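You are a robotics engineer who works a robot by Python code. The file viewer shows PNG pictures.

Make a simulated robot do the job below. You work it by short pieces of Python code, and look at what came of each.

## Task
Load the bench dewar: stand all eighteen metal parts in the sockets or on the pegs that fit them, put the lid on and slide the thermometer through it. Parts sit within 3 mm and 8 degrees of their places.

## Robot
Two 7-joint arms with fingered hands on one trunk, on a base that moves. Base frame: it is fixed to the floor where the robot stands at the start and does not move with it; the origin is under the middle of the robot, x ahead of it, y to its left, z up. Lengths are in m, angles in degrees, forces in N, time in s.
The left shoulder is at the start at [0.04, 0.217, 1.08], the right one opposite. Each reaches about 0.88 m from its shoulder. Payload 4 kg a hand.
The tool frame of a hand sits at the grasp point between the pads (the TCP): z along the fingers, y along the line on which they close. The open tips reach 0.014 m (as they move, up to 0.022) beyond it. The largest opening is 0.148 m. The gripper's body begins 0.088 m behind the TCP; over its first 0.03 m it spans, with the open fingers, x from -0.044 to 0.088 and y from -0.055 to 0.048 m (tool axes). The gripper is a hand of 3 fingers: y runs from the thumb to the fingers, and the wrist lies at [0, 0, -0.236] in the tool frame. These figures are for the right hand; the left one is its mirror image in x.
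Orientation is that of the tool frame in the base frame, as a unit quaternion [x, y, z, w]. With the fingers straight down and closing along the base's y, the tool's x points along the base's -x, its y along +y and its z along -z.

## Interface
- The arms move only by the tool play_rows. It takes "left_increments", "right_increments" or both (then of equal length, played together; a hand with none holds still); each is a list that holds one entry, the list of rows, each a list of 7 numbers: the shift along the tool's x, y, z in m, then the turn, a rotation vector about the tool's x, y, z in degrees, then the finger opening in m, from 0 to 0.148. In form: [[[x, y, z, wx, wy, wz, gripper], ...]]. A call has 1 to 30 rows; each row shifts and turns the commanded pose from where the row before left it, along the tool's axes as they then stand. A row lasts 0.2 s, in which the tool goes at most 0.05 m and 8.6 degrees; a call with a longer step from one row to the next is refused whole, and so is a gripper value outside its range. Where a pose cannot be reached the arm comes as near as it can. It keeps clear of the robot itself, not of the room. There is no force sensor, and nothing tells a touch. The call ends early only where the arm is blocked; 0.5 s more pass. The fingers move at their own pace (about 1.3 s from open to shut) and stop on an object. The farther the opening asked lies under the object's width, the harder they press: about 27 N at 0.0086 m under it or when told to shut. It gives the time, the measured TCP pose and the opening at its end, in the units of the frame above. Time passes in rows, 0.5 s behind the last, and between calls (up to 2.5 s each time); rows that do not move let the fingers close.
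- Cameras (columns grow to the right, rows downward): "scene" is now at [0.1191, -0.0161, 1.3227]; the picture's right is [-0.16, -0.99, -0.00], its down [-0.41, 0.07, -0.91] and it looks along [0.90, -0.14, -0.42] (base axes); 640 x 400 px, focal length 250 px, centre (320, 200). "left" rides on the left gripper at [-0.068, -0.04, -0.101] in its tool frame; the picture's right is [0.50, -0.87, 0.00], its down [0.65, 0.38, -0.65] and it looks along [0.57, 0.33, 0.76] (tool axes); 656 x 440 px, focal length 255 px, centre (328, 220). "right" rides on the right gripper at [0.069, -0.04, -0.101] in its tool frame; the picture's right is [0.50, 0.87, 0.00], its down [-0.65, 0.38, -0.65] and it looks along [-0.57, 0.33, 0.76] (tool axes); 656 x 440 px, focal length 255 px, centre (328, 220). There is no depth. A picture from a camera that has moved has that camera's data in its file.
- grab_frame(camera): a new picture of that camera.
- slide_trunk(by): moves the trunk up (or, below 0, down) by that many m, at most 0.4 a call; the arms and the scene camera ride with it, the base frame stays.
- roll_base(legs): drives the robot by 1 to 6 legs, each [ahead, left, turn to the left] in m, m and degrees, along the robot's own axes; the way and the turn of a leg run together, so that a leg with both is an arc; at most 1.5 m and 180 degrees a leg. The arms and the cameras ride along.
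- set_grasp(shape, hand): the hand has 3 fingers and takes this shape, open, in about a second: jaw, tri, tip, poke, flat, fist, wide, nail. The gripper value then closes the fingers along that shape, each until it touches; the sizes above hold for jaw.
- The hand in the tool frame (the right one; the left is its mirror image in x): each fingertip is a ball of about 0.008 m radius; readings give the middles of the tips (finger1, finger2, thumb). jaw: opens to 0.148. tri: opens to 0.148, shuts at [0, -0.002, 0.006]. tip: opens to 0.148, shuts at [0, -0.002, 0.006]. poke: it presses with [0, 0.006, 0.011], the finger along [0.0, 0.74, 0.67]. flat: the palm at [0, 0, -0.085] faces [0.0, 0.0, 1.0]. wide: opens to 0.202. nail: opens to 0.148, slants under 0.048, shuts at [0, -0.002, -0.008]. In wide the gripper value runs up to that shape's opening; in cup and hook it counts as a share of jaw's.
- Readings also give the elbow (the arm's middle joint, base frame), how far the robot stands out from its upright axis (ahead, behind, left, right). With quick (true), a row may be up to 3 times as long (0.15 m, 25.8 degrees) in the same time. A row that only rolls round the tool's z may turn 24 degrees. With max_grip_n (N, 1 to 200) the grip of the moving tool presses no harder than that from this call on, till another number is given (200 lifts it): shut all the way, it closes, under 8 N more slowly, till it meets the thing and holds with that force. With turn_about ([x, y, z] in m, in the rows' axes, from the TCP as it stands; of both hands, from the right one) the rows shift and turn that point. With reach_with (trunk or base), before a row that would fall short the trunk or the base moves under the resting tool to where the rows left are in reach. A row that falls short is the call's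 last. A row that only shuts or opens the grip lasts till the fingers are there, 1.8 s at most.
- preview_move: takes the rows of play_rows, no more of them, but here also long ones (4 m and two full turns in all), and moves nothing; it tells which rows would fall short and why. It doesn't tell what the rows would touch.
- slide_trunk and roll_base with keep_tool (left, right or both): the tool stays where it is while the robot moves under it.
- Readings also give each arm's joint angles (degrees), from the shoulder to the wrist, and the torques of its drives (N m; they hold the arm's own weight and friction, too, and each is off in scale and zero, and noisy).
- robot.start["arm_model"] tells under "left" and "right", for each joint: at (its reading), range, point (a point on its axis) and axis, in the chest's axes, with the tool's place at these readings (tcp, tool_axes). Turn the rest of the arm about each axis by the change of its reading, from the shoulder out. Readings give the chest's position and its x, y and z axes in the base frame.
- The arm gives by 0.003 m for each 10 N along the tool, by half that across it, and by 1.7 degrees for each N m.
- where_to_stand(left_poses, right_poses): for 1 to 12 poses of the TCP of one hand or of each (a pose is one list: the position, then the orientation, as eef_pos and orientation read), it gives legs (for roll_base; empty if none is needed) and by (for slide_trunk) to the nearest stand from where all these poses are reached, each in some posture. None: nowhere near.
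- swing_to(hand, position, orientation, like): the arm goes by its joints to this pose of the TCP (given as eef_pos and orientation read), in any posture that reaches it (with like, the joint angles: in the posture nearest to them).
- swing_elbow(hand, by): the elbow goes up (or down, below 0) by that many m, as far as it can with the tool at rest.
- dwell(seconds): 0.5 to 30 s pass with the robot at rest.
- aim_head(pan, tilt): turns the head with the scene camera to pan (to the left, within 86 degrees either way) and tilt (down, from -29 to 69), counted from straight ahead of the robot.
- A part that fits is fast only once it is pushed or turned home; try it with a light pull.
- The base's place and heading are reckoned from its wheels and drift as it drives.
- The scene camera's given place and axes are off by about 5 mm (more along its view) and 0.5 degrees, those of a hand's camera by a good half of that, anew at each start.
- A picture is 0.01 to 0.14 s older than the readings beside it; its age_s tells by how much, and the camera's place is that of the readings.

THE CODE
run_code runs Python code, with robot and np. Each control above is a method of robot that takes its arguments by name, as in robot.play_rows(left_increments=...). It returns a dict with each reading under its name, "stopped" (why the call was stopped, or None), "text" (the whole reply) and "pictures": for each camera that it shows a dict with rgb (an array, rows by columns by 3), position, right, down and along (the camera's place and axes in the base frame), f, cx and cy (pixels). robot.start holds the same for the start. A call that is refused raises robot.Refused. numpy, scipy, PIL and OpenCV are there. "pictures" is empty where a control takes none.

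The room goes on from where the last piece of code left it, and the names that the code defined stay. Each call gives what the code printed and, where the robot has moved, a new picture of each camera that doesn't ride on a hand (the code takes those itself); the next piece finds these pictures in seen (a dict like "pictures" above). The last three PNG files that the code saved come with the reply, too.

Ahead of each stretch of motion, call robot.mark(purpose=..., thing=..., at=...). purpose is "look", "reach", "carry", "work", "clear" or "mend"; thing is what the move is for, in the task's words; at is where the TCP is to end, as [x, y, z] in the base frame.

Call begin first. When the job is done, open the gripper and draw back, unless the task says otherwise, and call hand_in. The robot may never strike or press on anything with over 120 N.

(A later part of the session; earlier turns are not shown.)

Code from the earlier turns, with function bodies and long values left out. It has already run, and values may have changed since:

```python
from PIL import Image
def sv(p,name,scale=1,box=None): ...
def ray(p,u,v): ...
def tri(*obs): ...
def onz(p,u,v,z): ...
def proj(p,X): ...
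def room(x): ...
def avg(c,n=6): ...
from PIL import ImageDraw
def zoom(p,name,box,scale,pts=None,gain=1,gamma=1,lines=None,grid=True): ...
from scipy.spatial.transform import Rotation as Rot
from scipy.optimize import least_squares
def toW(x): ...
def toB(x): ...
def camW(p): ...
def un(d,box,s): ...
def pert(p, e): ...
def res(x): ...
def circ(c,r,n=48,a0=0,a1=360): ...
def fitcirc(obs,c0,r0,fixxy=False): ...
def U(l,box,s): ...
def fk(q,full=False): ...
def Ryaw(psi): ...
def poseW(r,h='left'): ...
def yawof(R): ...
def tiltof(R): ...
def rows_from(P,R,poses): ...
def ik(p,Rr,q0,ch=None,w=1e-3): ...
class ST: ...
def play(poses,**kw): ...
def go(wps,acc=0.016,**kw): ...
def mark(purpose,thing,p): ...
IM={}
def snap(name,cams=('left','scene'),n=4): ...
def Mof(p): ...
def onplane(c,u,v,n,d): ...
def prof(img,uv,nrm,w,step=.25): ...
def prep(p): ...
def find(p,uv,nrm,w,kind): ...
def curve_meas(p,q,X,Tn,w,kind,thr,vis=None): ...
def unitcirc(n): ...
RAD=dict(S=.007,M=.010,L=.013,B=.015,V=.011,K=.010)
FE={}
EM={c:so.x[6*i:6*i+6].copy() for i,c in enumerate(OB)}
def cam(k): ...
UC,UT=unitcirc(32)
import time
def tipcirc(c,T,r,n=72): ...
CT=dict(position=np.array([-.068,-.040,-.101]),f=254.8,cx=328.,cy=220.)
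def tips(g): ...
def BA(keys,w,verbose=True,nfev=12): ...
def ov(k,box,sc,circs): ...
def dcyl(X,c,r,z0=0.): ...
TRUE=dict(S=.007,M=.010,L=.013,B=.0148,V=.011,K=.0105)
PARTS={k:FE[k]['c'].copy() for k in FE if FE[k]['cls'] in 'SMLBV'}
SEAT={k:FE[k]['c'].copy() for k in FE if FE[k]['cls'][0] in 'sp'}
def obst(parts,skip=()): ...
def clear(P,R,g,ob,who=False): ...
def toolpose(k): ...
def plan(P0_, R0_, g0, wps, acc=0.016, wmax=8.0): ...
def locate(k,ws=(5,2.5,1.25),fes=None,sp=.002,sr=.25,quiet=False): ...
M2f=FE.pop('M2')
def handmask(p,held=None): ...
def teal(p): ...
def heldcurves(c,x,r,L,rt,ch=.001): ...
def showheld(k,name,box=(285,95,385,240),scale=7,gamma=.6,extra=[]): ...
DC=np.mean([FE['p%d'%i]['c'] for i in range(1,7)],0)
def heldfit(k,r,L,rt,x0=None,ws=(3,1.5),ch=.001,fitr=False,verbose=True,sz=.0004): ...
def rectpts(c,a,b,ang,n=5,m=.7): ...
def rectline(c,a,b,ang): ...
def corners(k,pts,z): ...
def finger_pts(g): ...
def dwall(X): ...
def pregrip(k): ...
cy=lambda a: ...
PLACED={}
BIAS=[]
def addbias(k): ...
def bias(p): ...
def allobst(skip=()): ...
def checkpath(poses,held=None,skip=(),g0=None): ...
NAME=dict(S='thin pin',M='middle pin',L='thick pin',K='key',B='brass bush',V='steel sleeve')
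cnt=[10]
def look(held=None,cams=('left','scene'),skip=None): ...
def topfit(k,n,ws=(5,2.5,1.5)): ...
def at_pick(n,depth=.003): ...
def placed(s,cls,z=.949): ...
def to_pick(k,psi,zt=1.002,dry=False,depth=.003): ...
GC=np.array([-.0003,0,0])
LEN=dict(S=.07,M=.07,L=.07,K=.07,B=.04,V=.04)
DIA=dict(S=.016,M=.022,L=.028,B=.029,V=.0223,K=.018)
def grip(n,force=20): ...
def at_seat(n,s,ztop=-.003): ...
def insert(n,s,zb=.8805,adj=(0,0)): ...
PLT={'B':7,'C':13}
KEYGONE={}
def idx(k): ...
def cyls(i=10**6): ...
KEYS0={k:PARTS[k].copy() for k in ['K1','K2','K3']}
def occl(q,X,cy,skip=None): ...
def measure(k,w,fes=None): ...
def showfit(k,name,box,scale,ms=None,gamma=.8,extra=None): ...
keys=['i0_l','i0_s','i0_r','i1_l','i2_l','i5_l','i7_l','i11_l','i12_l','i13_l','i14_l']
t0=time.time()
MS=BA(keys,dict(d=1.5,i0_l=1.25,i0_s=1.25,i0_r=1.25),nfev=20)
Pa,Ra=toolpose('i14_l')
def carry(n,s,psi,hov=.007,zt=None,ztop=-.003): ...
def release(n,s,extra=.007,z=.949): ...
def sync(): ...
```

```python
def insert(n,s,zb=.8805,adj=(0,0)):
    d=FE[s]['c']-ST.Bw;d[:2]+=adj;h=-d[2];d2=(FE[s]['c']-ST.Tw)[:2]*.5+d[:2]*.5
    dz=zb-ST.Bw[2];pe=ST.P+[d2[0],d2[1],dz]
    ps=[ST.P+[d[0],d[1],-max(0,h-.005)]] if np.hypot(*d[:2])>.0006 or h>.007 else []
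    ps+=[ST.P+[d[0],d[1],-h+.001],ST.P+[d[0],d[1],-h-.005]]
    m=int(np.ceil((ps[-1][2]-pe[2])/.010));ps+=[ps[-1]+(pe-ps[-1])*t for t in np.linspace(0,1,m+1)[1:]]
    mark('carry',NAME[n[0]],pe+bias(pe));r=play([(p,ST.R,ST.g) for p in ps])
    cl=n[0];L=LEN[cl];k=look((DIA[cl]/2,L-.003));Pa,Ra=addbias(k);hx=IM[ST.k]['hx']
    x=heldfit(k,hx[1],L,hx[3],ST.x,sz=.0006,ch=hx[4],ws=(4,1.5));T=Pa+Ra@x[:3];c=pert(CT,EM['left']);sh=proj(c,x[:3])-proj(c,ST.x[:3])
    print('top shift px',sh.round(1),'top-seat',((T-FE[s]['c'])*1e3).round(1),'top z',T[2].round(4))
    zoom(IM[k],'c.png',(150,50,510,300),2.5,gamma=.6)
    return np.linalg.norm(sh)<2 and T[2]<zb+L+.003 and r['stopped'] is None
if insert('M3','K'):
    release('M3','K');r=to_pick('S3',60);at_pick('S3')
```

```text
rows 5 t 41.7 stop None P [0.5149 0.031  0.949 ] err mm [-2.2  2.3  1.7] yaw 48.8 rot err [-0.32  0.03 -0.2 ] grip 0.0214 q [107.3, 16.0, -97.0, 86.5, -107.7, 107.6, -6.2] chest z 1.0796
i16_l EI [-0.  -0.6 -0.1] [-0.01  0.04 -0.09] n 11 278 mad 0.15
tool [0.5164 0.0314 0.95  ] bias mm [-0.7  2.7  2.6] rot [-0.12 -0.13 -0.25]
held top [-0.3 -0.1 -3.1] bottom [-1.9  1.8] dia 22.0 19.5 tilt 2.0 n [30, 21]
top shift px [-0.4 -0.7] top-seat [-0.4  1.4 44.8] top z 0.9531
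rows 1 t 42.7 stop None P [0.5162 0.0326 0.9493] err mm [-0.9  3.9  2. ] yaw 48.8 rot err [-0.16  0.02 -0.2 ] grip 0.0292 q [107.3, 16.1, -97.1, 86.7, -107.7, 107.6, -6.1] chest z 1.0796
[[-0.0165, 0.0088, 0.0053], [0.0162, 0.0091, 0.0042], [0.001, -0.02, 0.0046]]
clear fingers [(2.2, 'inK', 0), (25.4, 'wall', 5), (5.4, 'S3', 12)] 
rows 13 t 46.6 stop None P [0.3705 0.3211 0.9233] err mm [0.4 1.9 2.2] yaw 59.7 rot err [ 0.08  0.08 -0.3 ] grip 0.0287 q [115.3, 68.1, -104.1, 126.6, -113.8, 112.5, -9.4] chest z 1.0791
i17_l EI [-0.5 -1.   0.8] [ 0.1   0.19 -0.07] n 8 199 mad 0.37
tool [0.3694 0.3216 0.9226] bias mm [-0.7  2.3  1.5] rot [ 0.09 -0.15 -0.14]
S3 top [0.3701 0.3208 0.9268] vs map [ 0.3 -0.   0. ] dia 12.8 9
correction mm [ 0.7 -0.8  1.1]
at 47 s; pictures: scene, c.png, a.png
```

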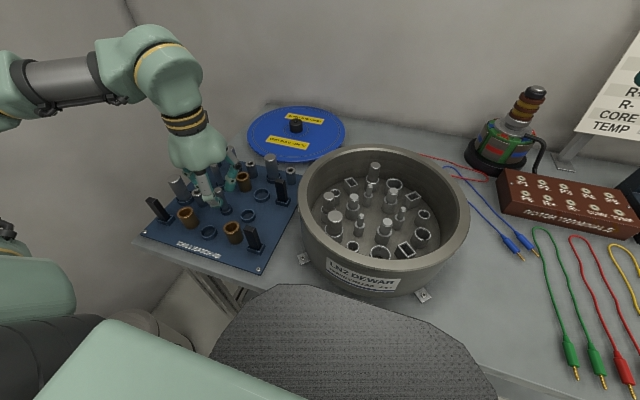

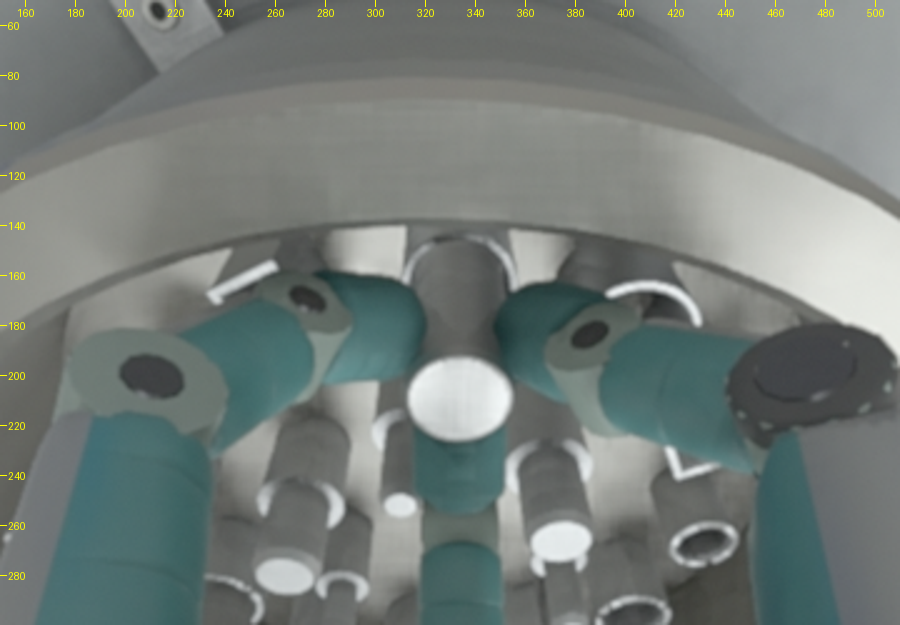

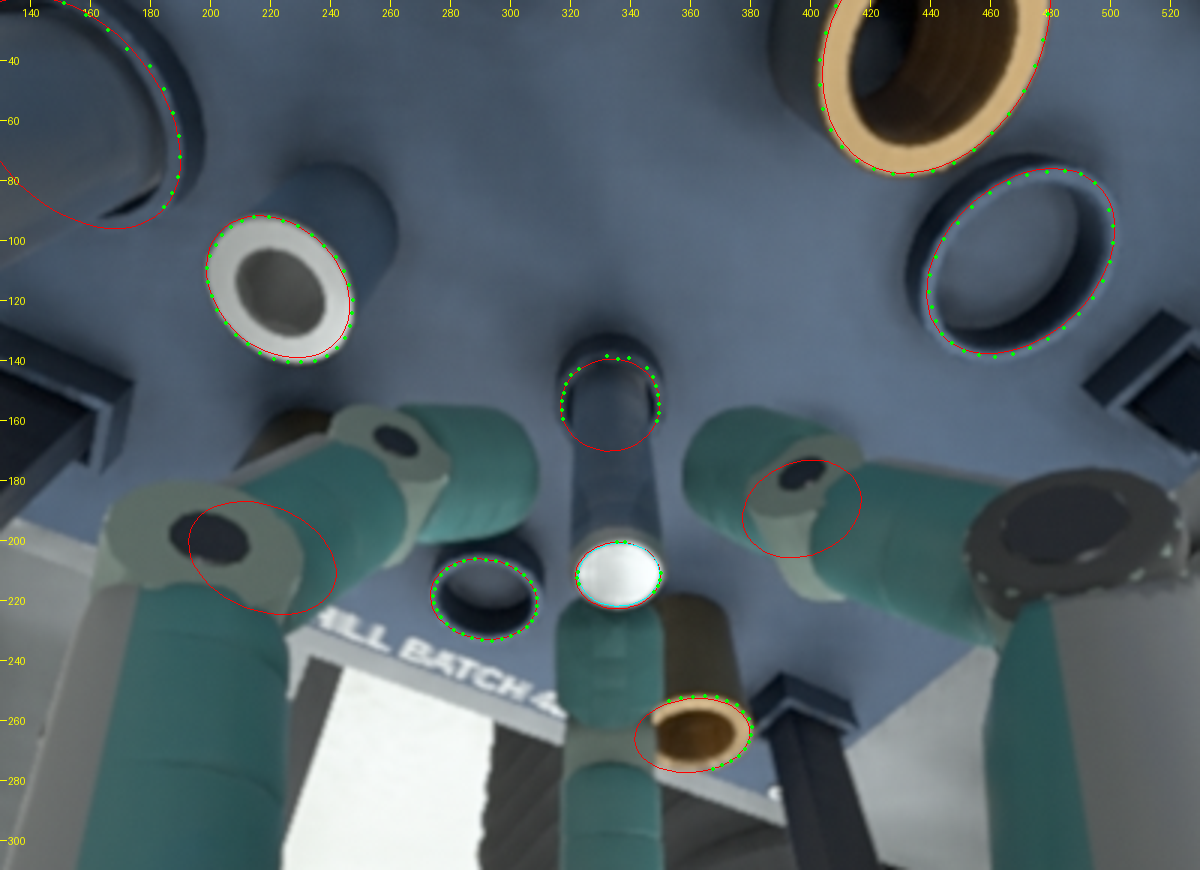

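```python
def topfit(k,n,ws=(5,2.5,1.5)):
    f=FE[n];p=IM[k];q=cam(k);c=f['c'].copy();r=RAD[f['cls']];prep(p)
    p2=dict(p);p2['mask']=np.zeros(p['rgb'].shape[:2],bool)
    for w in ws:
        ok,uv,nr=curve_meas(p2,q,c+r*UC,UT,w,'-',5)
        def g(y):
            d=((((proj(q,np.array([y[0],y[1],c[2]])+y[2]*UC)-uv)*nr).sum(1)+.5)/(.3*max(1,w/2)))[ok];return np.r_[np.sign(d)*np.sqrt(np.log1p(d*d)),(y[2]-RAD[f['cls']])/.0003]
        s=least_squares(g,[c[0],c[1],r],x_scale=1e-3);c[:2]=s.x[:2];r=s.x[2]
    print(n,'top',c,'vs map',((c-f['c'])*1e3).round(1),'dia %.1f'%(2e3*r),int(ok.sum()));return c,r,uv[ok]
c,_,_=topfit(ST.k,'S3');ST.corr=c+[0,0,-.003]-toolpose(ST.k)[0];print(ST.corr)
grip('S3');carry('S3','D',75);at_seat('S3','D')
```

```text
S3 top [0.3701 0.3208 0.9268] vs map [ 0.2 -0.   0. ] dia 12.8 32
[ 0.0006 -0.0008  0.0011]
rows 2 t 48.2 stop None P [0.371  0.3199 0.9241] err mm [0.4 1.8 1.8] yaw 59.7 rot err [ 0.    0.16 -0.3 ] grip 0.0129 q [115.3, 67.9, -104.1, 126.5, -113.8, 112.5, -9.3] chest z 1.0791
[[-0.0107, 0.0064, 0.006], [0.0113, 0.006, 0.0063], [-0.0004, -0.0141, 0.0048]]
clear fingers [(33.0, 'V3', 0), (74.5, 'wall', 10), (22.1, 'wall', 15)] ('part', [(45.3, 'V3', 0), (23.8, 'wall', 8), (22.6, 'inC', 12)])
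rows 14 t 52.3 stop None P [0.3375 0.031  0.9815] err mm [-0.2  0.7  1.4] yaw 75.0 rot err [-0.04  0.32  0.  ] grip 0.0128 q [111.3, 20.3, -85.1, 122.7, -101.2, 108.3, 53.5] chest z 1.08
i18_l EI [ 0.2  0.1 -0.2] [-0.05 -0.07 -0.01] n 9 224 mad 0.08
tool [0.3374 0.031  0.982 ] bias mm [-0.3  0.7  1.9] rot [ 0.02  0.31 -0.07]
held top [ 1.  -0.3 -3.2] bottom [0.9 0.4] dia 16.1 13.2 tilt 0.6 n [30, 34]
bottom-seat [-0.4 -2.   6.8] top-seat [ 0.5 -2.4 76.8]
at 52 s; pictures: scene, a.png, b.png
```

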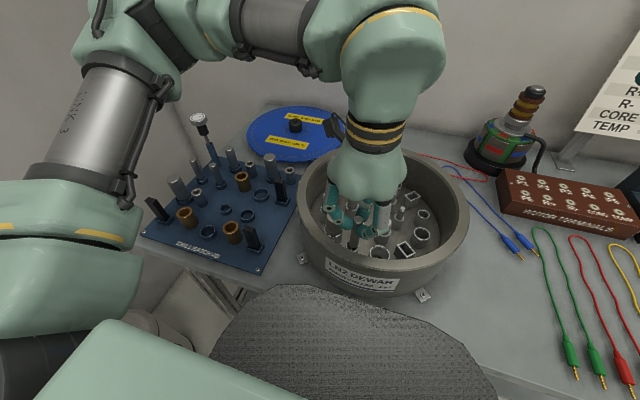

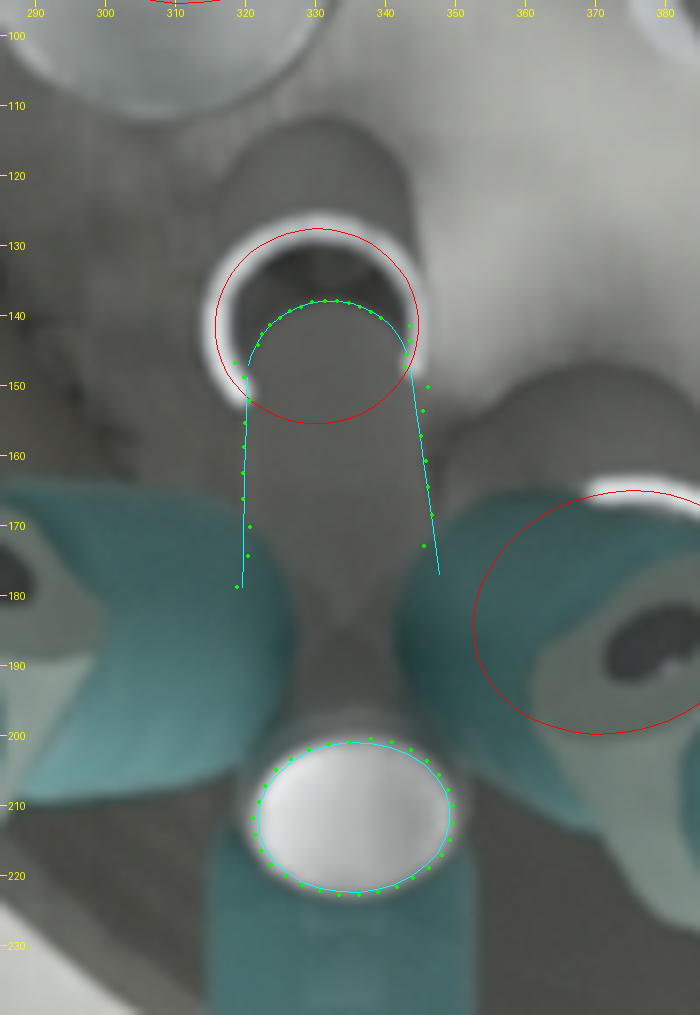

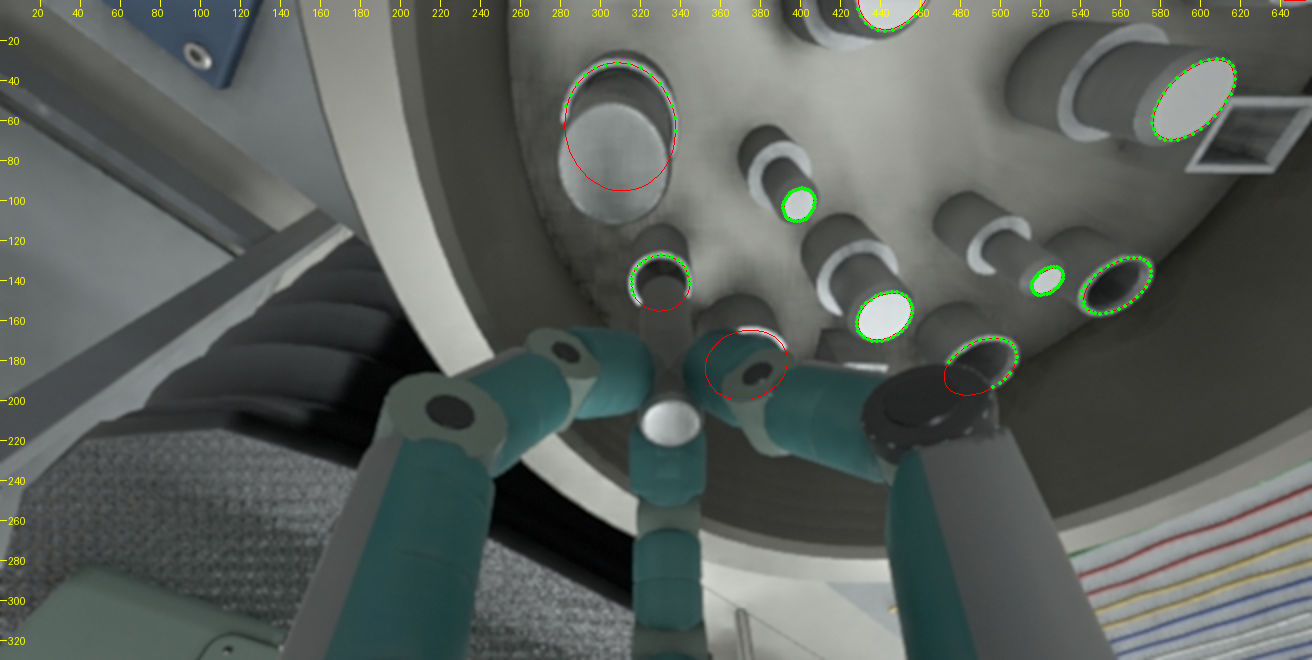

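```python
def autoadj():
    b=BIAS[-1][1];return tuple(-.5*(np.array([-.0005,.0022])-b[:2]))
if insert('S3','D',.880,autoadj()):
    release('S3','D');r=to_pick('L1',90);at_pick('L1')
```

```text
rows 6 t 53.9 stop None P [0.338  0.0342 0.9483] err mm [0.3 2.1 3.4] yaw 75.0 rot err [-0.04  0.32  0.  ] grip 0.0129 q [107.6, 20.7, -87.4, 125.6, -104.9, 105.7, 56.4] chest z 1.08
i19_l EI [ 0.7 -1.7 -0.7] [-0.03 -0.08  0.04] n 7 150 mad 0.12
tool [0.3373 0.0346 0.9483] bias mm [-0.4  2.4  3.3] rot [-0.01  0.32 -0.12]
held top [ 0.7 -0.3 -3.2] bottom [ 0.7 -2.6] dia 16.2 13.3 tilt 1.9 n [30, 21]
top shift px [-0.3 -0.3] top-seat [ 0.5  1.5 43.1] top z 0.9515
rows 1 t 55.2 stop None P [0.3368 0.0363 0.9463] err mm [-1.   4.1  1.4] yaw 75.0 rot err [-0.04  0.32  0.  ] grip 0.0223 q [107.6, 20.8, -87.5, 125.7, -104.9, 105.7, 56.5] chest z 1.08
[[-0.0157, 0.0098, 0.0056], [0.0158, 0.0088, 0.0061], [-0.0006, -0.018, 0.0054]]
clear fingers [(1.6, 'inD', 0), (25.9, 'wall', 5), (5.0, 'L1', 14)] 
rows 15 t 59.5 stop None P [0.3731 0.4279 0.9241] err mm [1.8 1.6 2.5] yaw 90.0 rot err [0.06 0.1  0.03] grip 0.0416 q [119.8, 79.5, -108.3, 115.7, -121.9, 120.8, -5.3] chest z 1.0784
i20_l EI [-0.4  0.1 -1.3] [0.37 0.16 0.  ] n 13 268 mad 0.36
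tool [0.3719 0.4297 0.9237] bias mm [0.6 3.5 2.1] rot [ 0.38 -0.17  0.05]
L1 top [0.3707 0.429  0.9267] vs map [-0.2  0.7  0. ] dia 25.1 31
correction mm [-1.3 -0.7 -0. ]
at 60 s; pictures: scene, c.png, a.png
```

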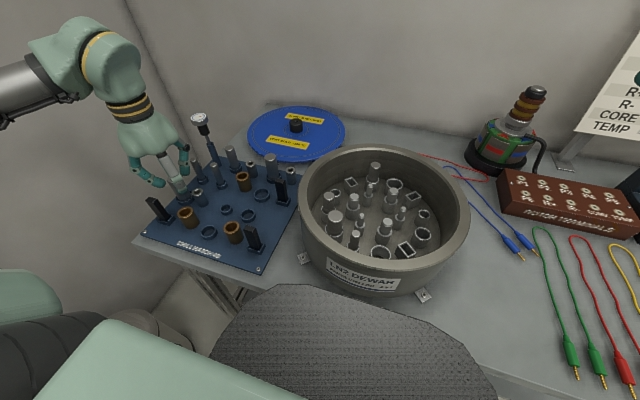

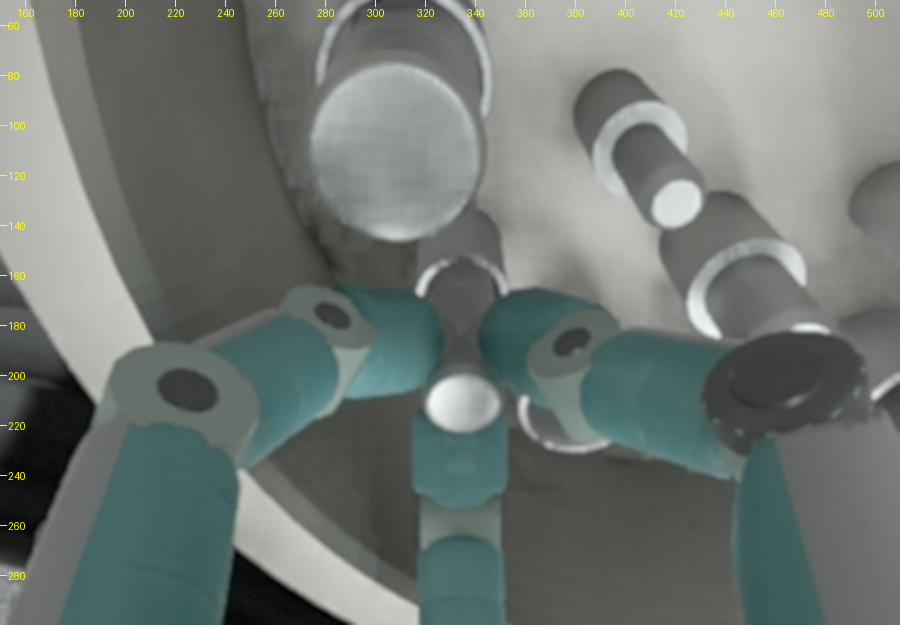

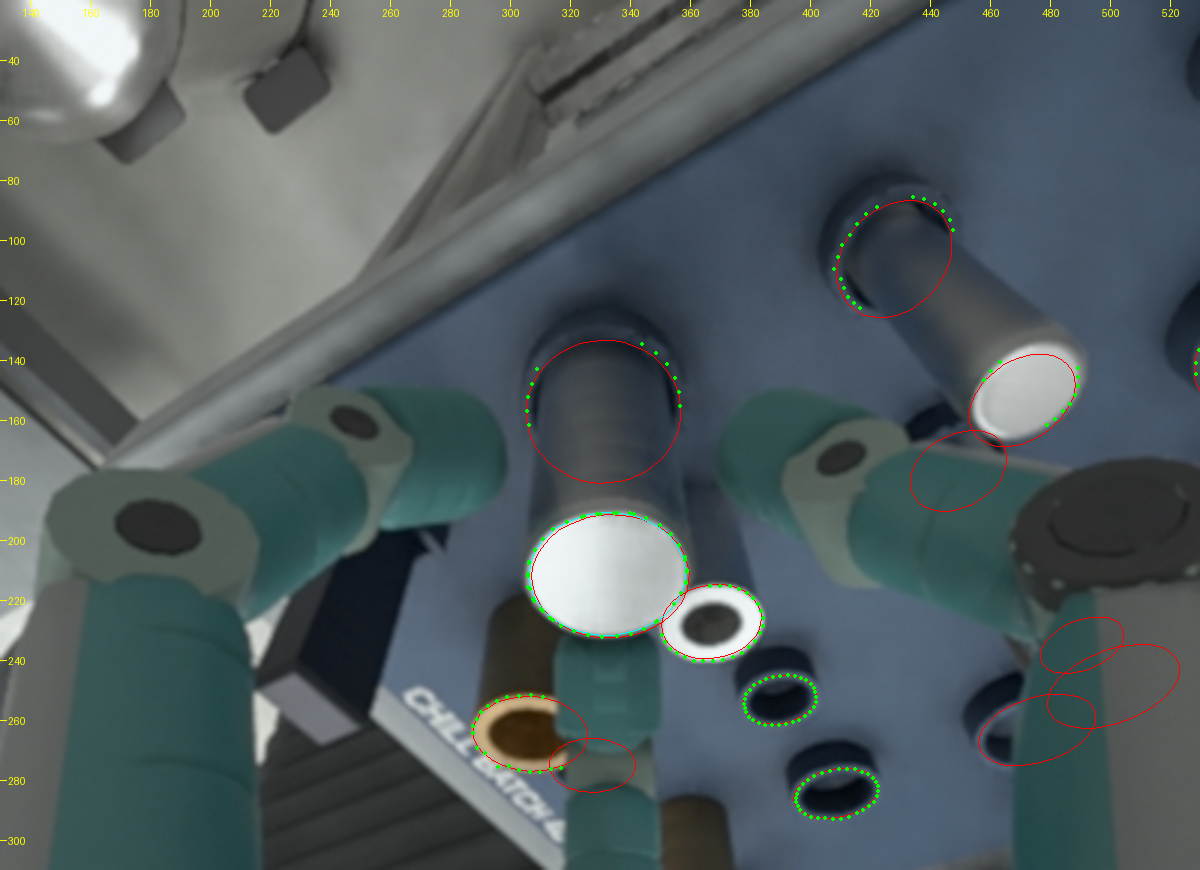

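```python
keys+=['i15_l','i17_l','i18_l','i20_l']
MS=BA(keys,dict(d=1.5,i20_l=4,i0_l=1.25,i0_s=1.25,i0_r=1.25),False,8);MS=BA(keys,dict(d=1.5,i0_l=1.25,i0_s=1.25,i0_r=1.25),nfev=12);sync()
c,_,_=topfit(ST.k,'L1');ST.corr=c+[0,0,-.003]-toolpose(ST.k)[0];print(ST.corr)
def autoadj():
    b=BIAS[-1][1];return tuple(-.8*(np.array([-.0005,.0025])-b[:2]))
assert np.linalg.norm(ST.corr)<.004
grip('L1');carry('L1','E',105);at_seat('L1','E')
```

```text
cost 732.963221097173 5566 bias [0.2774 0.561  0.1889]
scene [ 4.8  2.6 -4.2] [ 0.09 -0.11  0.03]
left [-3.6  0.7  3.4] [0.43 0.04 0.26]
right [3.6 1.  0.4] [-0.33  0.15  0.14]
i0_l [-0.2  0.7  0.3] [ 0.01 -0.07 -0.14] 27
i0_s [ 0.3  0.2 -0.1] [ 0.01 -0.01  0.  ] 30
i0_r [0.6 0.2 0. ] [-0.08  0.04  0.03] 22
i1_l [-0.8  0.1  0.9] [0.01 0.09 0.06] 12
i2_l [ 0.7  0.3 -0.4] [-0.01  0.09  0.03] 11
i5_l [-0.5 -0.2  1.9] [-0.03 -0.04 -0.02] 17
i7_l [ 0.6  0.9 -0.7] [-0.08 -0.05  0.1 ] 8
i11_l [-0.5 -1.3  0.1] [-0.06  0.15  0.12] 15
i12_l [ 0.7 -0.7 -0.4] [-0.01 -0.   -0.09] 11
i13_l [ 0.6  0.2 -0.8] [ 0.06 -0.12 -0.07] 9
i14_l [1.1 1.  0.6] [ 0.06 -0.04  0.07] 7
i15_l [ 0.6 -0.2 -0.2] [-0.   -0.03  0.03] 14
i17_l [-0.3 -0.9  0.4] [-0.    0.13 -0.04] 8
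i18_l [ 0.1  0.  -0.1] [-0.06 -0.03  0.02] 9
i20_l [ 0.2  0.3 -1.4] [0.21 0.02 0.  ] 13
{'B': 28.98, 'L': 25.35, 'M': 19.17, 'S': 13.41, 'V': 22.08, 'hL': 34.17, 'hM': 27.91, 'hS': 21.48, 'pB': 15.74, 'pV': 7.73, 'sL': 32.4, 'sM': 26.49, 'sS': 20.51}
L1 top [0.3708 0.4284 0.927 ] vs map [-0.   0.1  0. ] dia 25.1 31
[-0.0012 -0.0009 -0.0001]
rows 2 t 60.6 stop None P [0.3714 0.4274 0.923 ] err mm [1.3 2.3 1.5] yaw 90.0 rot err [-0.04  0.16  0.03] grip 0.028 q [119.8, 79.6, -108.2, 116.2, -121.9, 120.8, -5.0] chest z 1.0783
[[-0.0167, 0.0101, 0.0047], [0.0162, 0.0088, 0.0035], [0.0003, -0.0192, 0.0053]]
clear fingers [(15.9, 'S1', 0), (76.1, 'wall', 12), (19.8, 'wall', 19)] ('part', [(19.3, 'V3', 2), (23.8, 'wall', 12), (22.1, 'inD', 16)])
rows 18 t 65.5 stop None P [ 0.3365 -0.0157  0.9837] err mm [-1.   1.8  3.3] yaw 104.9 rot err [ 0.15  0.06 -0.12] grip 0.0272 q [107.1, 11.7, -80.4, 117.3, -107.3, 114.7, 84.6] chest z 1.0801
i21_l EI [ 1.4 -0.5  1.2] [-0.07 -0.04 -0.08] n 8 196 mad 0.14
tool [ 0.3366 -0.0172  0.9828] bias mm [-0.9  0.4  2.4] rot [ 0.11  0.03 -0.12]
held top [-0.8 -1.1 -3.2] bottom [-0.6  0.1] dia 28.1 25.0 tilt 1.0 n [30, 26]
bottom-seat [-0.7 -0.6  7.2] top-seat [ 0.4 -0.3 77.2]
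at 65 s; pictures: scene, a.png, b.png
```

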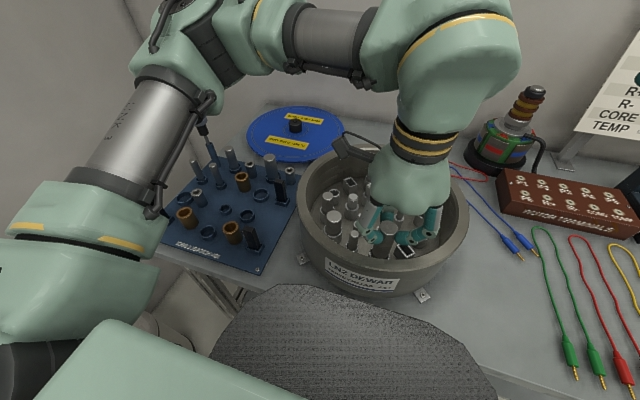

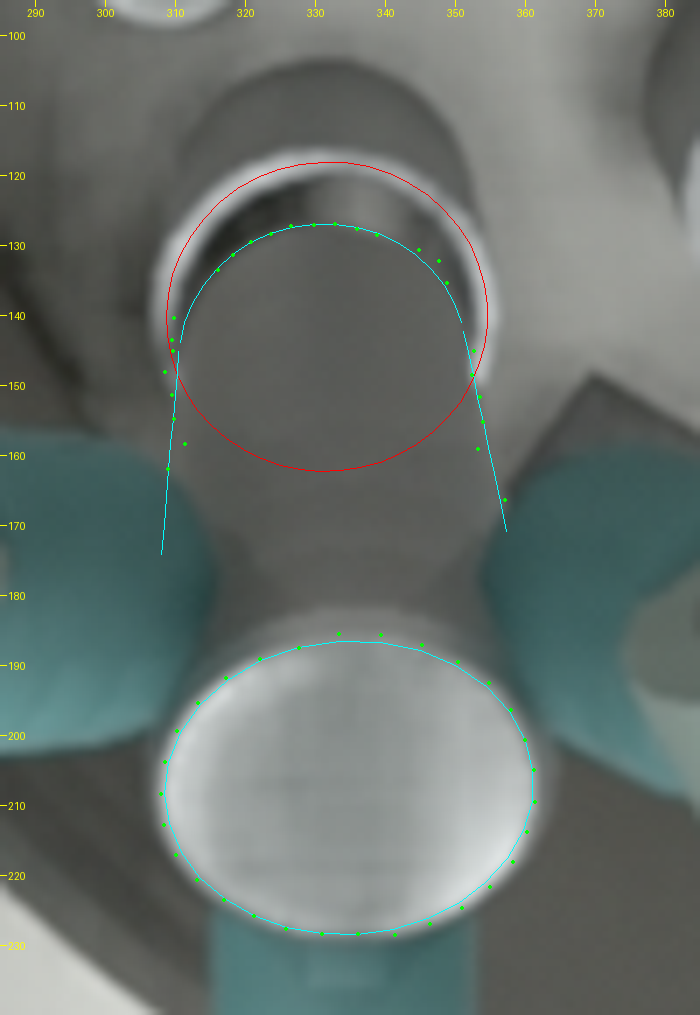

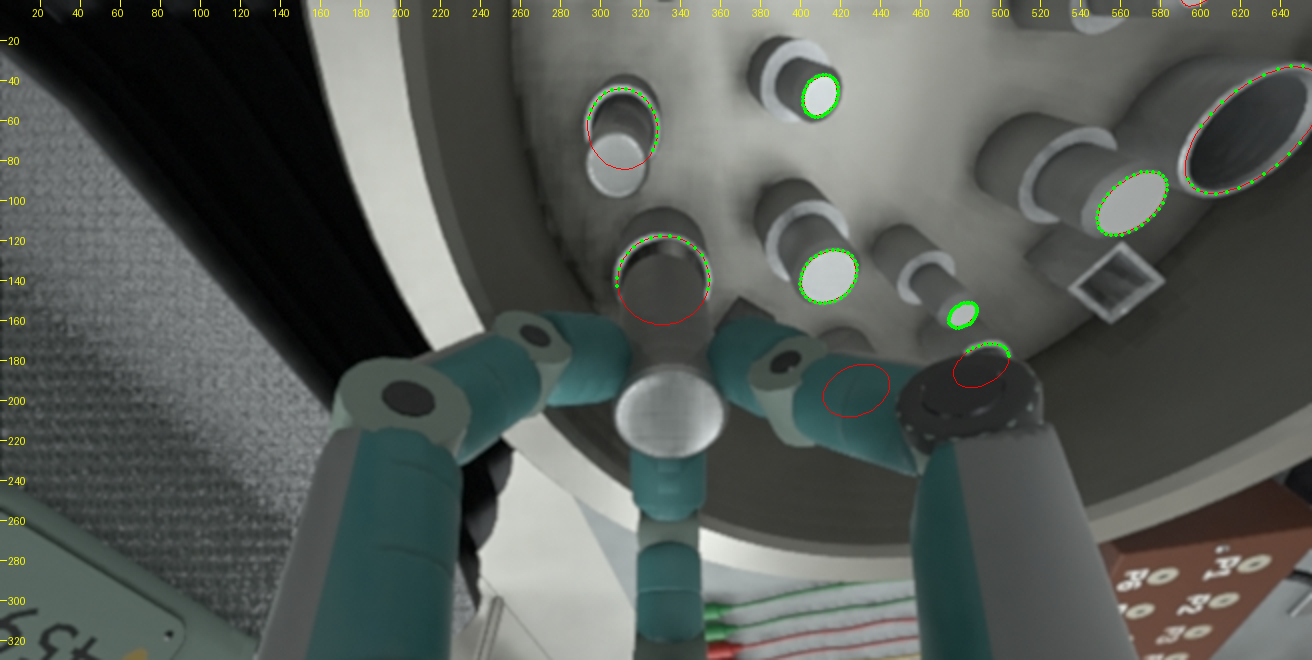

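```python
def autoadj():
    b=BIAS[-1][1];return tuple(-.6*(np.array([-.0005,.0025])-b[:2]))
if insert('L1','E',.882,autoadj()):
    release('L1','E');r=to_pick('S2',105);at_pick('S2')
```

```text
rows 6 t 67.1 stop None P [ 0.3365 -0.0167  0.9487] err mm [-1.1  1.1  2.3] yaw 104.9 rot err [ 0.15  0.06 -0.12] grip 0.0273 q [103.5, 11.8, -82.9, 119.8, -110.6, 112.2, 87.4] chest z 1.0801
i22_l EI [1.9 1.6 0.6] [ 0.13  0.01 -0.12] n 5 112 mad 0.11
tool [ 0.3367 -0.0164  0.9495] bias mm [-0.9  1.4  3.1] rot [ 0.29  0.06 -0.14]
held top [-1.2 -1.4 -3.8] bottom [-3.6 -1.7] dia 28.3 25.3 tilt 1.9 n [30, 19]
top shift px [ 0.2 -0.1] top-seat [ 0.7  1.  44.5] top z 0.9533
rows 1 t 68.0 stop None P [ 0.3356 -0.0152  0.9483] err mm [-2.   2.6  1.9] yaw 104.9 rot err [ 0.15  0.06 -0.12] grip 0.0333 q [103.4, 11.8, -82.9, 119.9, -110.6, 112.2, 87.5] chest z 1.0801
[[-0.0197, 0.0097, 0.0056], [0.0185, 0.0102, 0.0055], [0.0004, -0.0227, 0.0049]]
clear fingers [(-0.4, 'wall', 0), (25.9, 'wall', 5), (5.2, 'S2', 14)] 
rows 15 t 71.7 stop None P [0.434  0.3743 0.9235] err mm [-0.4  3.   1.3] yaw 104.9 rot err [ 0.    0.   -0.12] grip 0.0272 q [111.4, 67.0, -102.6, 109.3, -118.2, 115.1, 18.5] chest z 1.0795
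i23_l EI [-0.2 -0.1 -0.9] [ 0.14 -0.03 -0.05] n 12 232 mad 0.26
tool [0.4332 0.3742 0.9235] bias mm [-1.2  2.9  1.3] rot [ 0.24 -0.08 -0.11]
S2 top [0.4344 0.374  0.9272] vs map [-0.  -0.1  0. ] dia 13.0 32
correction mm [ 1.1 -0.2  0.6]
at 72 s; pictures: scene, c.png, a.png
```

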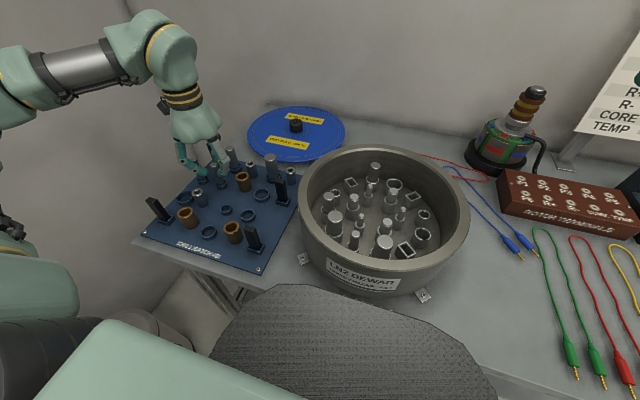

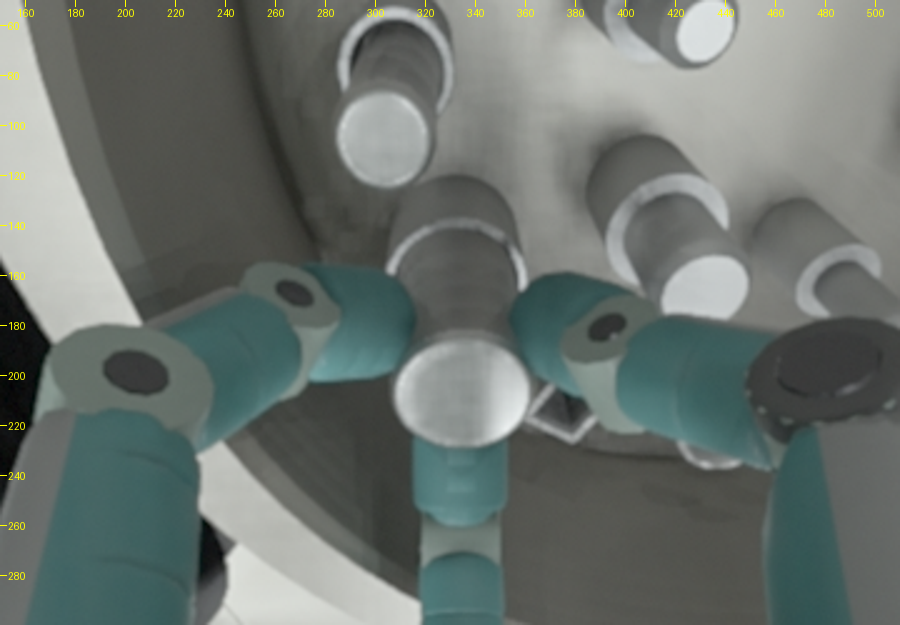

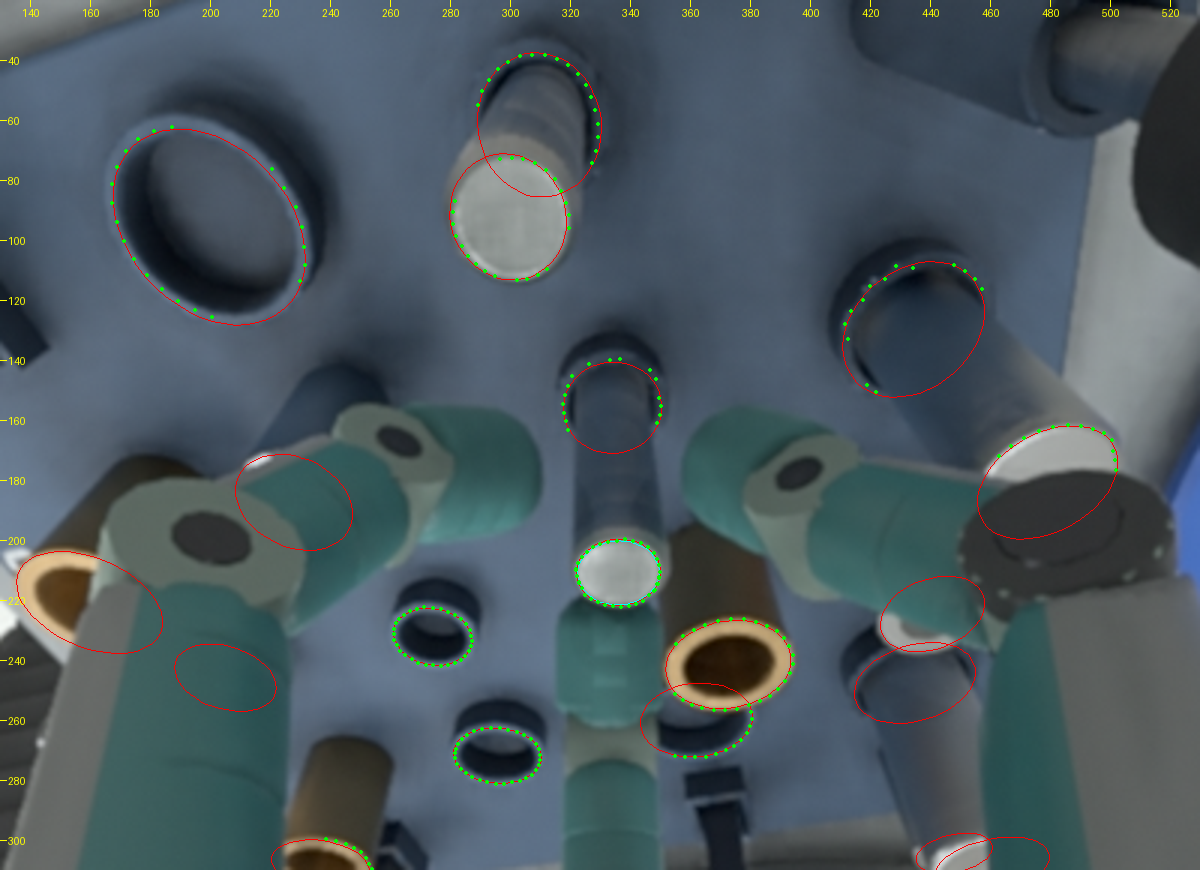

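```python
grip('S2');carry('S2','A',110);at_seat('S2','A')
```

```text
rows 2 t 74.1 stop None P [0.4348 0.3732 0.9248] err mm [-0.8  2.3  2. ] yaw 104.9 rot err [ 0.    0.   -0.12] grip 0.0123 q [111.3, 66.6, -102.5, 109.1, -118.1, 115.1, 18.7] chest z 1.0795
[[-0.0122, 0.0057, 0.0054], [0.0105, 0.0056, 0.0054], [-0.0004, -0.0126, 0.005]]
clear fingers [(13.8, 'T', 1), (73.6, 'wall', 10), (22.9, 'wall', 15)] ('part', [(35.5, 'B1', 0), (21.3, 'wall', 10), (18.9, 'wall', 10)])
rows 14 t 78.1 stop None P [0.4518 0.0967 0.9819] err mm [-0.2  1.5  1.6] yaw 110.0 rot err [0.12 0.32 0.02] grip 0.0124 q [107.3, 28.6, -87.8, 105.2, -112.5, 118.5, 57.7] chest z 1.0793
i24_l EI [ 1.2  0.1 -0.1] [-0.11  0.1  -0.07] n 10 227 mad 0.09
tool [0.4519 0.0964 0.9817] bias mm [-0.   1.1  1.3] rot [ 0.17  0.22 -0.  ]
held top [-0.2  0.4 -2.9] bottom [-0.  -0.6] dia 15.8 13.1 tilt 0.8 n [29, 31]
bottom-seat [ 0.5 -0.1  5.8] top-seat [-0.3 -0.5 75.8]
at 78 s; pictures: scene, a.png, b.png
```

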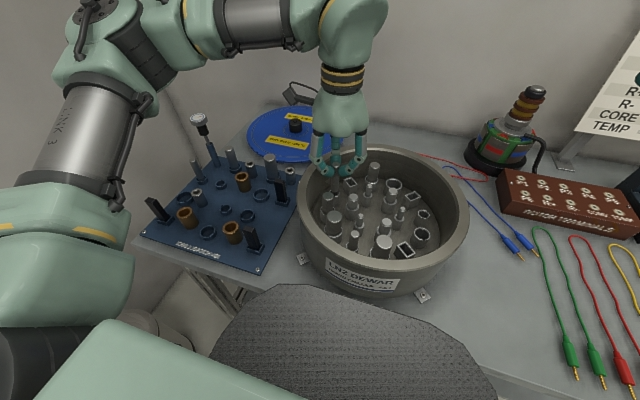

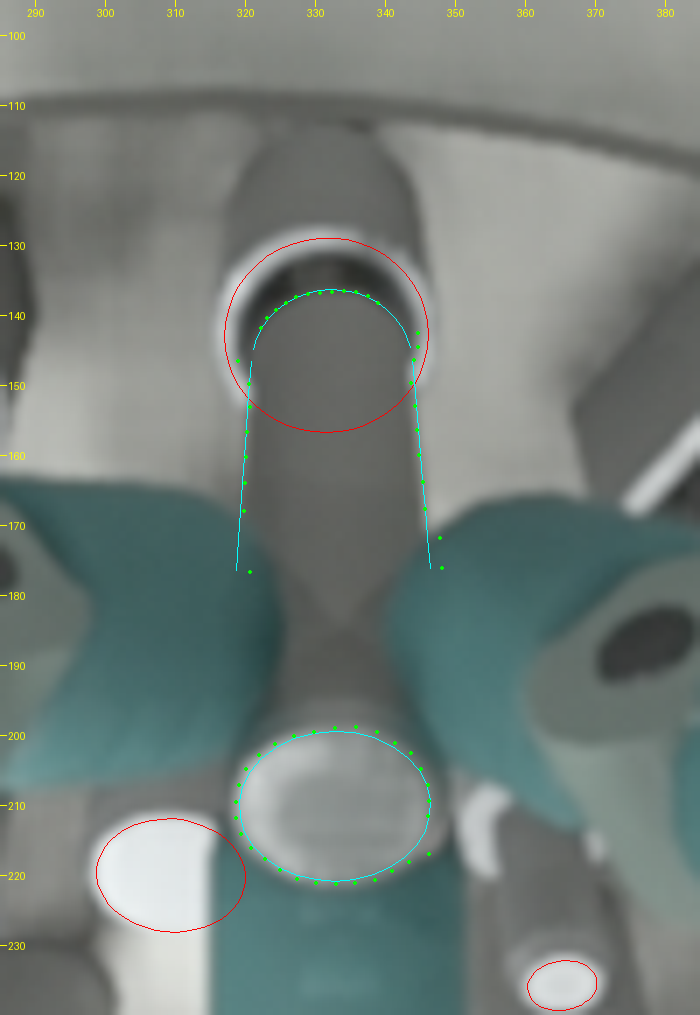

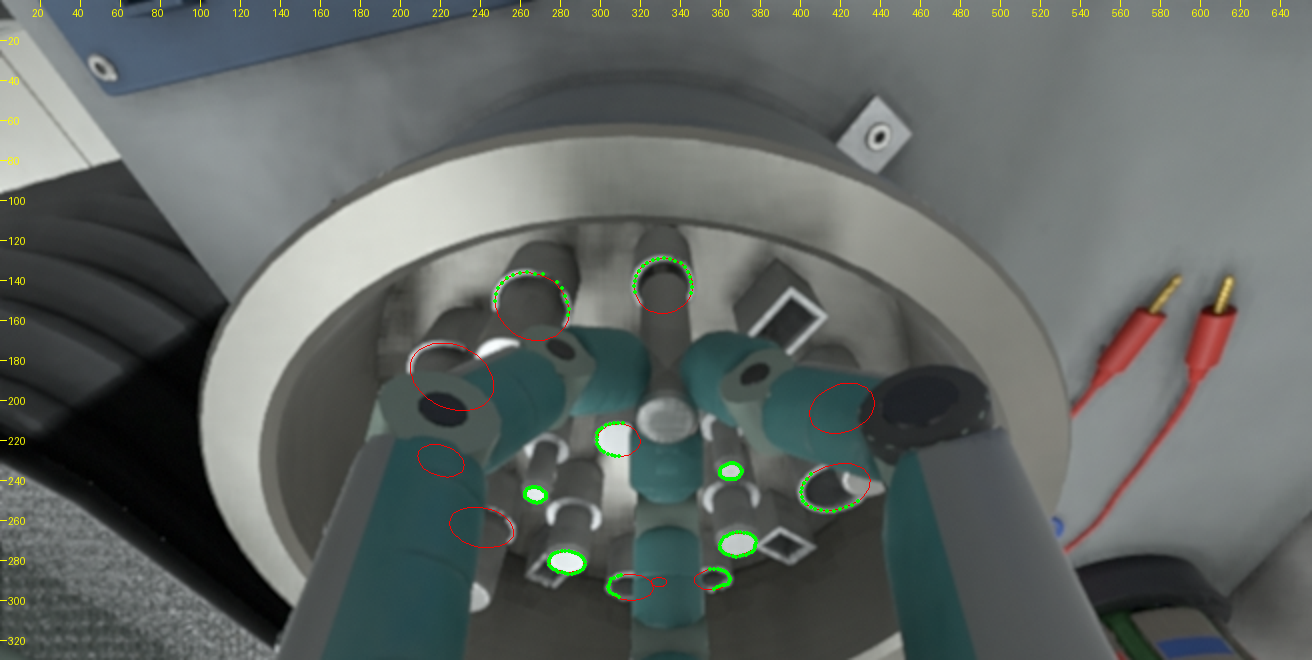

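```python
ok=insert('S2','A',.880,autoadj());print(ok)
def boxedges(o,T,Rk,a,b,L,ch=.0015,n=7,top=True,s0=.003,s1=None,bottom=True):
    """T top centre, Rk columns: long, short, down. o camera position. returns X, tangent, ids"""
    u,v,w=Rk.T;X=[];Tn=[];ID=[];t=np.linspace(-.7,.7,n);lo_=Rk.T@(o-T);s1=s1 or L-ch-.002
    def add(P_,d,i): X.append(P_);Tn.append(np.tile(d,(len(P_),1)));ID.extend([i]*len(P_))
    if top:
        for s in(1,-1):
            add(T+np.outer(t*(a-ch),u)+s*(b-ch)*v,u,0);add(T+np.outer(t*(b-ch),v)+s*(a-ch)*u,v,0)
    return X,Tn,ID,add,lo_,u,v,w,t,s1
def boxmodel(vis,T,Rk,a,b,L,ch=.0015,s0=.004,s1=None,bottom=True):
    u,v,w=Rk.T;X=[];Tn=[];ID=[];t=np.linspace(-.7,.7,7);s1=s1 or L-ch-.002
    def add(P_,d,i): X.append(P_);Tn.append(np.tile(d,(len(P_),1)));ID.extend([i]*len(P_))
    for s in(1,-1):
        add(T+np.outer(t*(a-ch),u)+s*(b-ch)*v,u,0);add(T+np.outer(t*(b-ch),v)+s*(a-ch)*u,v,0)
    fu,fv=vis
    for su in(1,-1):
        for sv_ in(1,-1):
            if su==fu or sv_==fv: add(T+su*a*u+sv_*b*v+np.outer(np.linspace(s0,s1,12),w),w,1)
    if bottom:
        if fu: add(T+fu*a*u+np.outer(t*b,v)+(L-ch)*w,v,2)
        if fv: add(T+fv*b*v+np.outer(t*a,u)+(L-ch)*w,u,2)
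    return np.concatenate(X),np.concatenate(Tn),np.array(ID)
def visf(o,T,Rk,a,b):
    l=Rk.T@(o-T);return (int(np.sign(l[0])) if abs(l[0])>a else 0,int(np.sign(l[1])) if abs(l[1])>b else 0)
def Rkey(ang): return Rot.from_euler('z',ang,degrees=True).as_matrix()@np.diag([1.,-1,-1])
def edgemeas(p,q,X,Tn,w,kind='e',thr=1.5,mask=True):
    uv=proj(q,X);d=proj(q,X+Tn*1e-4)-uv;d/=np.linalg.norm(d,axis=1)[:,None];n=np.stack([d[:,1],-d[:,0]],1)
    off,s=find(p,uv,n,w,kind);ok=s>thr
    if mask is True: m=teal(p)
    elif mask is False: m=None
    else: m=mask
    if m is not None: ok&=~m[np.clip(uv[:,1].astype(int),0,m.shape[0]-1),np.clip(uv[:,0].astype(int),0,m.shape[1]-1)]
    return ok,uv+n*off[:,None],n,np.minimum(1,s/6)
KD=[.010,.0065,.0015];KANG={}
def keyfit(n,ks,ws=(4,2,1.5),dims=False,mask=True):
    y=np.array([*PARTS[n][:2],np.radians(KANG.get(n,90))*.01,*KD]);y0=y.copy()
    mk=lambda y,vis:boxmodel(vis,np.array([y[0],y[1],.927]),Rkey(np.degrees(y[2]*100)),y[3],y[4],.07,y[5],s1=.055,bottom=False)
    for w in ws:
        D=[]
        for k in ks:
            q=cam(k);vis=visf(q['position'],np.array([y[0],y[1],.927]),Rkey(np.degrees(y[2]*100)),y[3],y[4]);X,Tn,_=mk(y,vis);D.append((q,vis,*edgemeas(IM[k],q,X,Tn,w,mask=mask)))
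        def f(y):
            o=[(y-y0)/np.array([.003,.003,.001]+[.001 if dims else .00002]*3)]
            for q,vis,ok,uv,nr,wt in D:
                d=(((proj(q,mk(y,vis)[0])-uv)*nr).sum(1)/(.4*max(1,w/2)))[ok];o.append(np.sign(d)*np.sqrt(np.log1p(d*d)*wt[ok]))
            return np.concatenate(o)
        y=least_squares(f,y,x_scale=1e-3).x
    print(n,y[:2],'ang %.1f'%np.degrees(y[2]*100),'dims',(y[3:]*[2e3,2e3,1e3]).round(1))
    ims=[]
    for k,(q,vis,ok,uv,nr,wt) in zip(ks,D):
        pv=proj(q,mk(y,vis)[0]);c=pv.mean(0).astype(int);box=(c[0]-65,c[1]-55,c[0]+65,c[1]+55)
        im=zoom(IM[k],None,box,5,gamma=.5);d=ImageDraw.Draw(im)
        for P_,col in[(pv,'red'),(uv[ok],'lime')]:
            for u,v in P_: x,z=(u-box[0])*5,(v-box[1])*5;d.ellipse([x-1,z-1,x+1,z+1],fill=col)
        ims.append(im)
    return y,ims
def tile(ims,name,cols=2):
    w,h=ims[0].size;I=Image.new('RGB',(w*min(cols,len(ims)),h*((len(ims)+cols-1)//cols)))
    for i,m in enumerate(ims): I.paste(m,(w*(i%cols),h*(i//cols)))
    I.save(name)
PARTS['K1']=np.array([.3065,.429,.927]);PARTS['K3']=np.array([.3045,.2135,.927])
y1,a=keyfit('K1',['i14_l','i20_l'],dims=True);y2,b=keyfit('K2',['i5_l','i15_l'],dims=True);y3,c=keyfit('K3',['i12_l','i2_l'],dims=True);tile(a+b+c,'a.png')
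```

```text
rows 6 t 79.8 stop None P [0.4519 0.0965 0.9482] err mm [-0.1  1.3  2.4] yaw 109.9 rot err [ 0.01  0.36 -0.07] grip 0.0124 q [103.5, 29.2, -88.5, 107.6, -114.7, 115.6, 60.5] chest z 1.0793
i25_l EI [ 0.4 -0.2 -0.3] [-0.13  0.11  0.02] n 9 208 mad 0.13
tool [0.4515 0.097  0.9482] bias mm [-0.4  1.8  2.4] rot [ 0.11  0.21 -0.09]
held top [-0.3  0.3 -2.9] bottom [ 2.8 -0.6] dia 15.9 13.1 tilt 2.7 n [29, 20]
top shift px [ 0.  -0.1] top-seat [-0.6  0.2 42.4] top z 0.9512
True
K1 [0.3069 0.4296] ang 88.7 dims [19.7 11.4  0.7]
K2 [0.433  0.2117] ang 89.8 dims [19.4 11.6  0.6]
K3 [0.3049 0.2134] ang 89.8 dims [19.5 11.2  0.2]
at 80 s; pictures: scene, c.png, a.png
```

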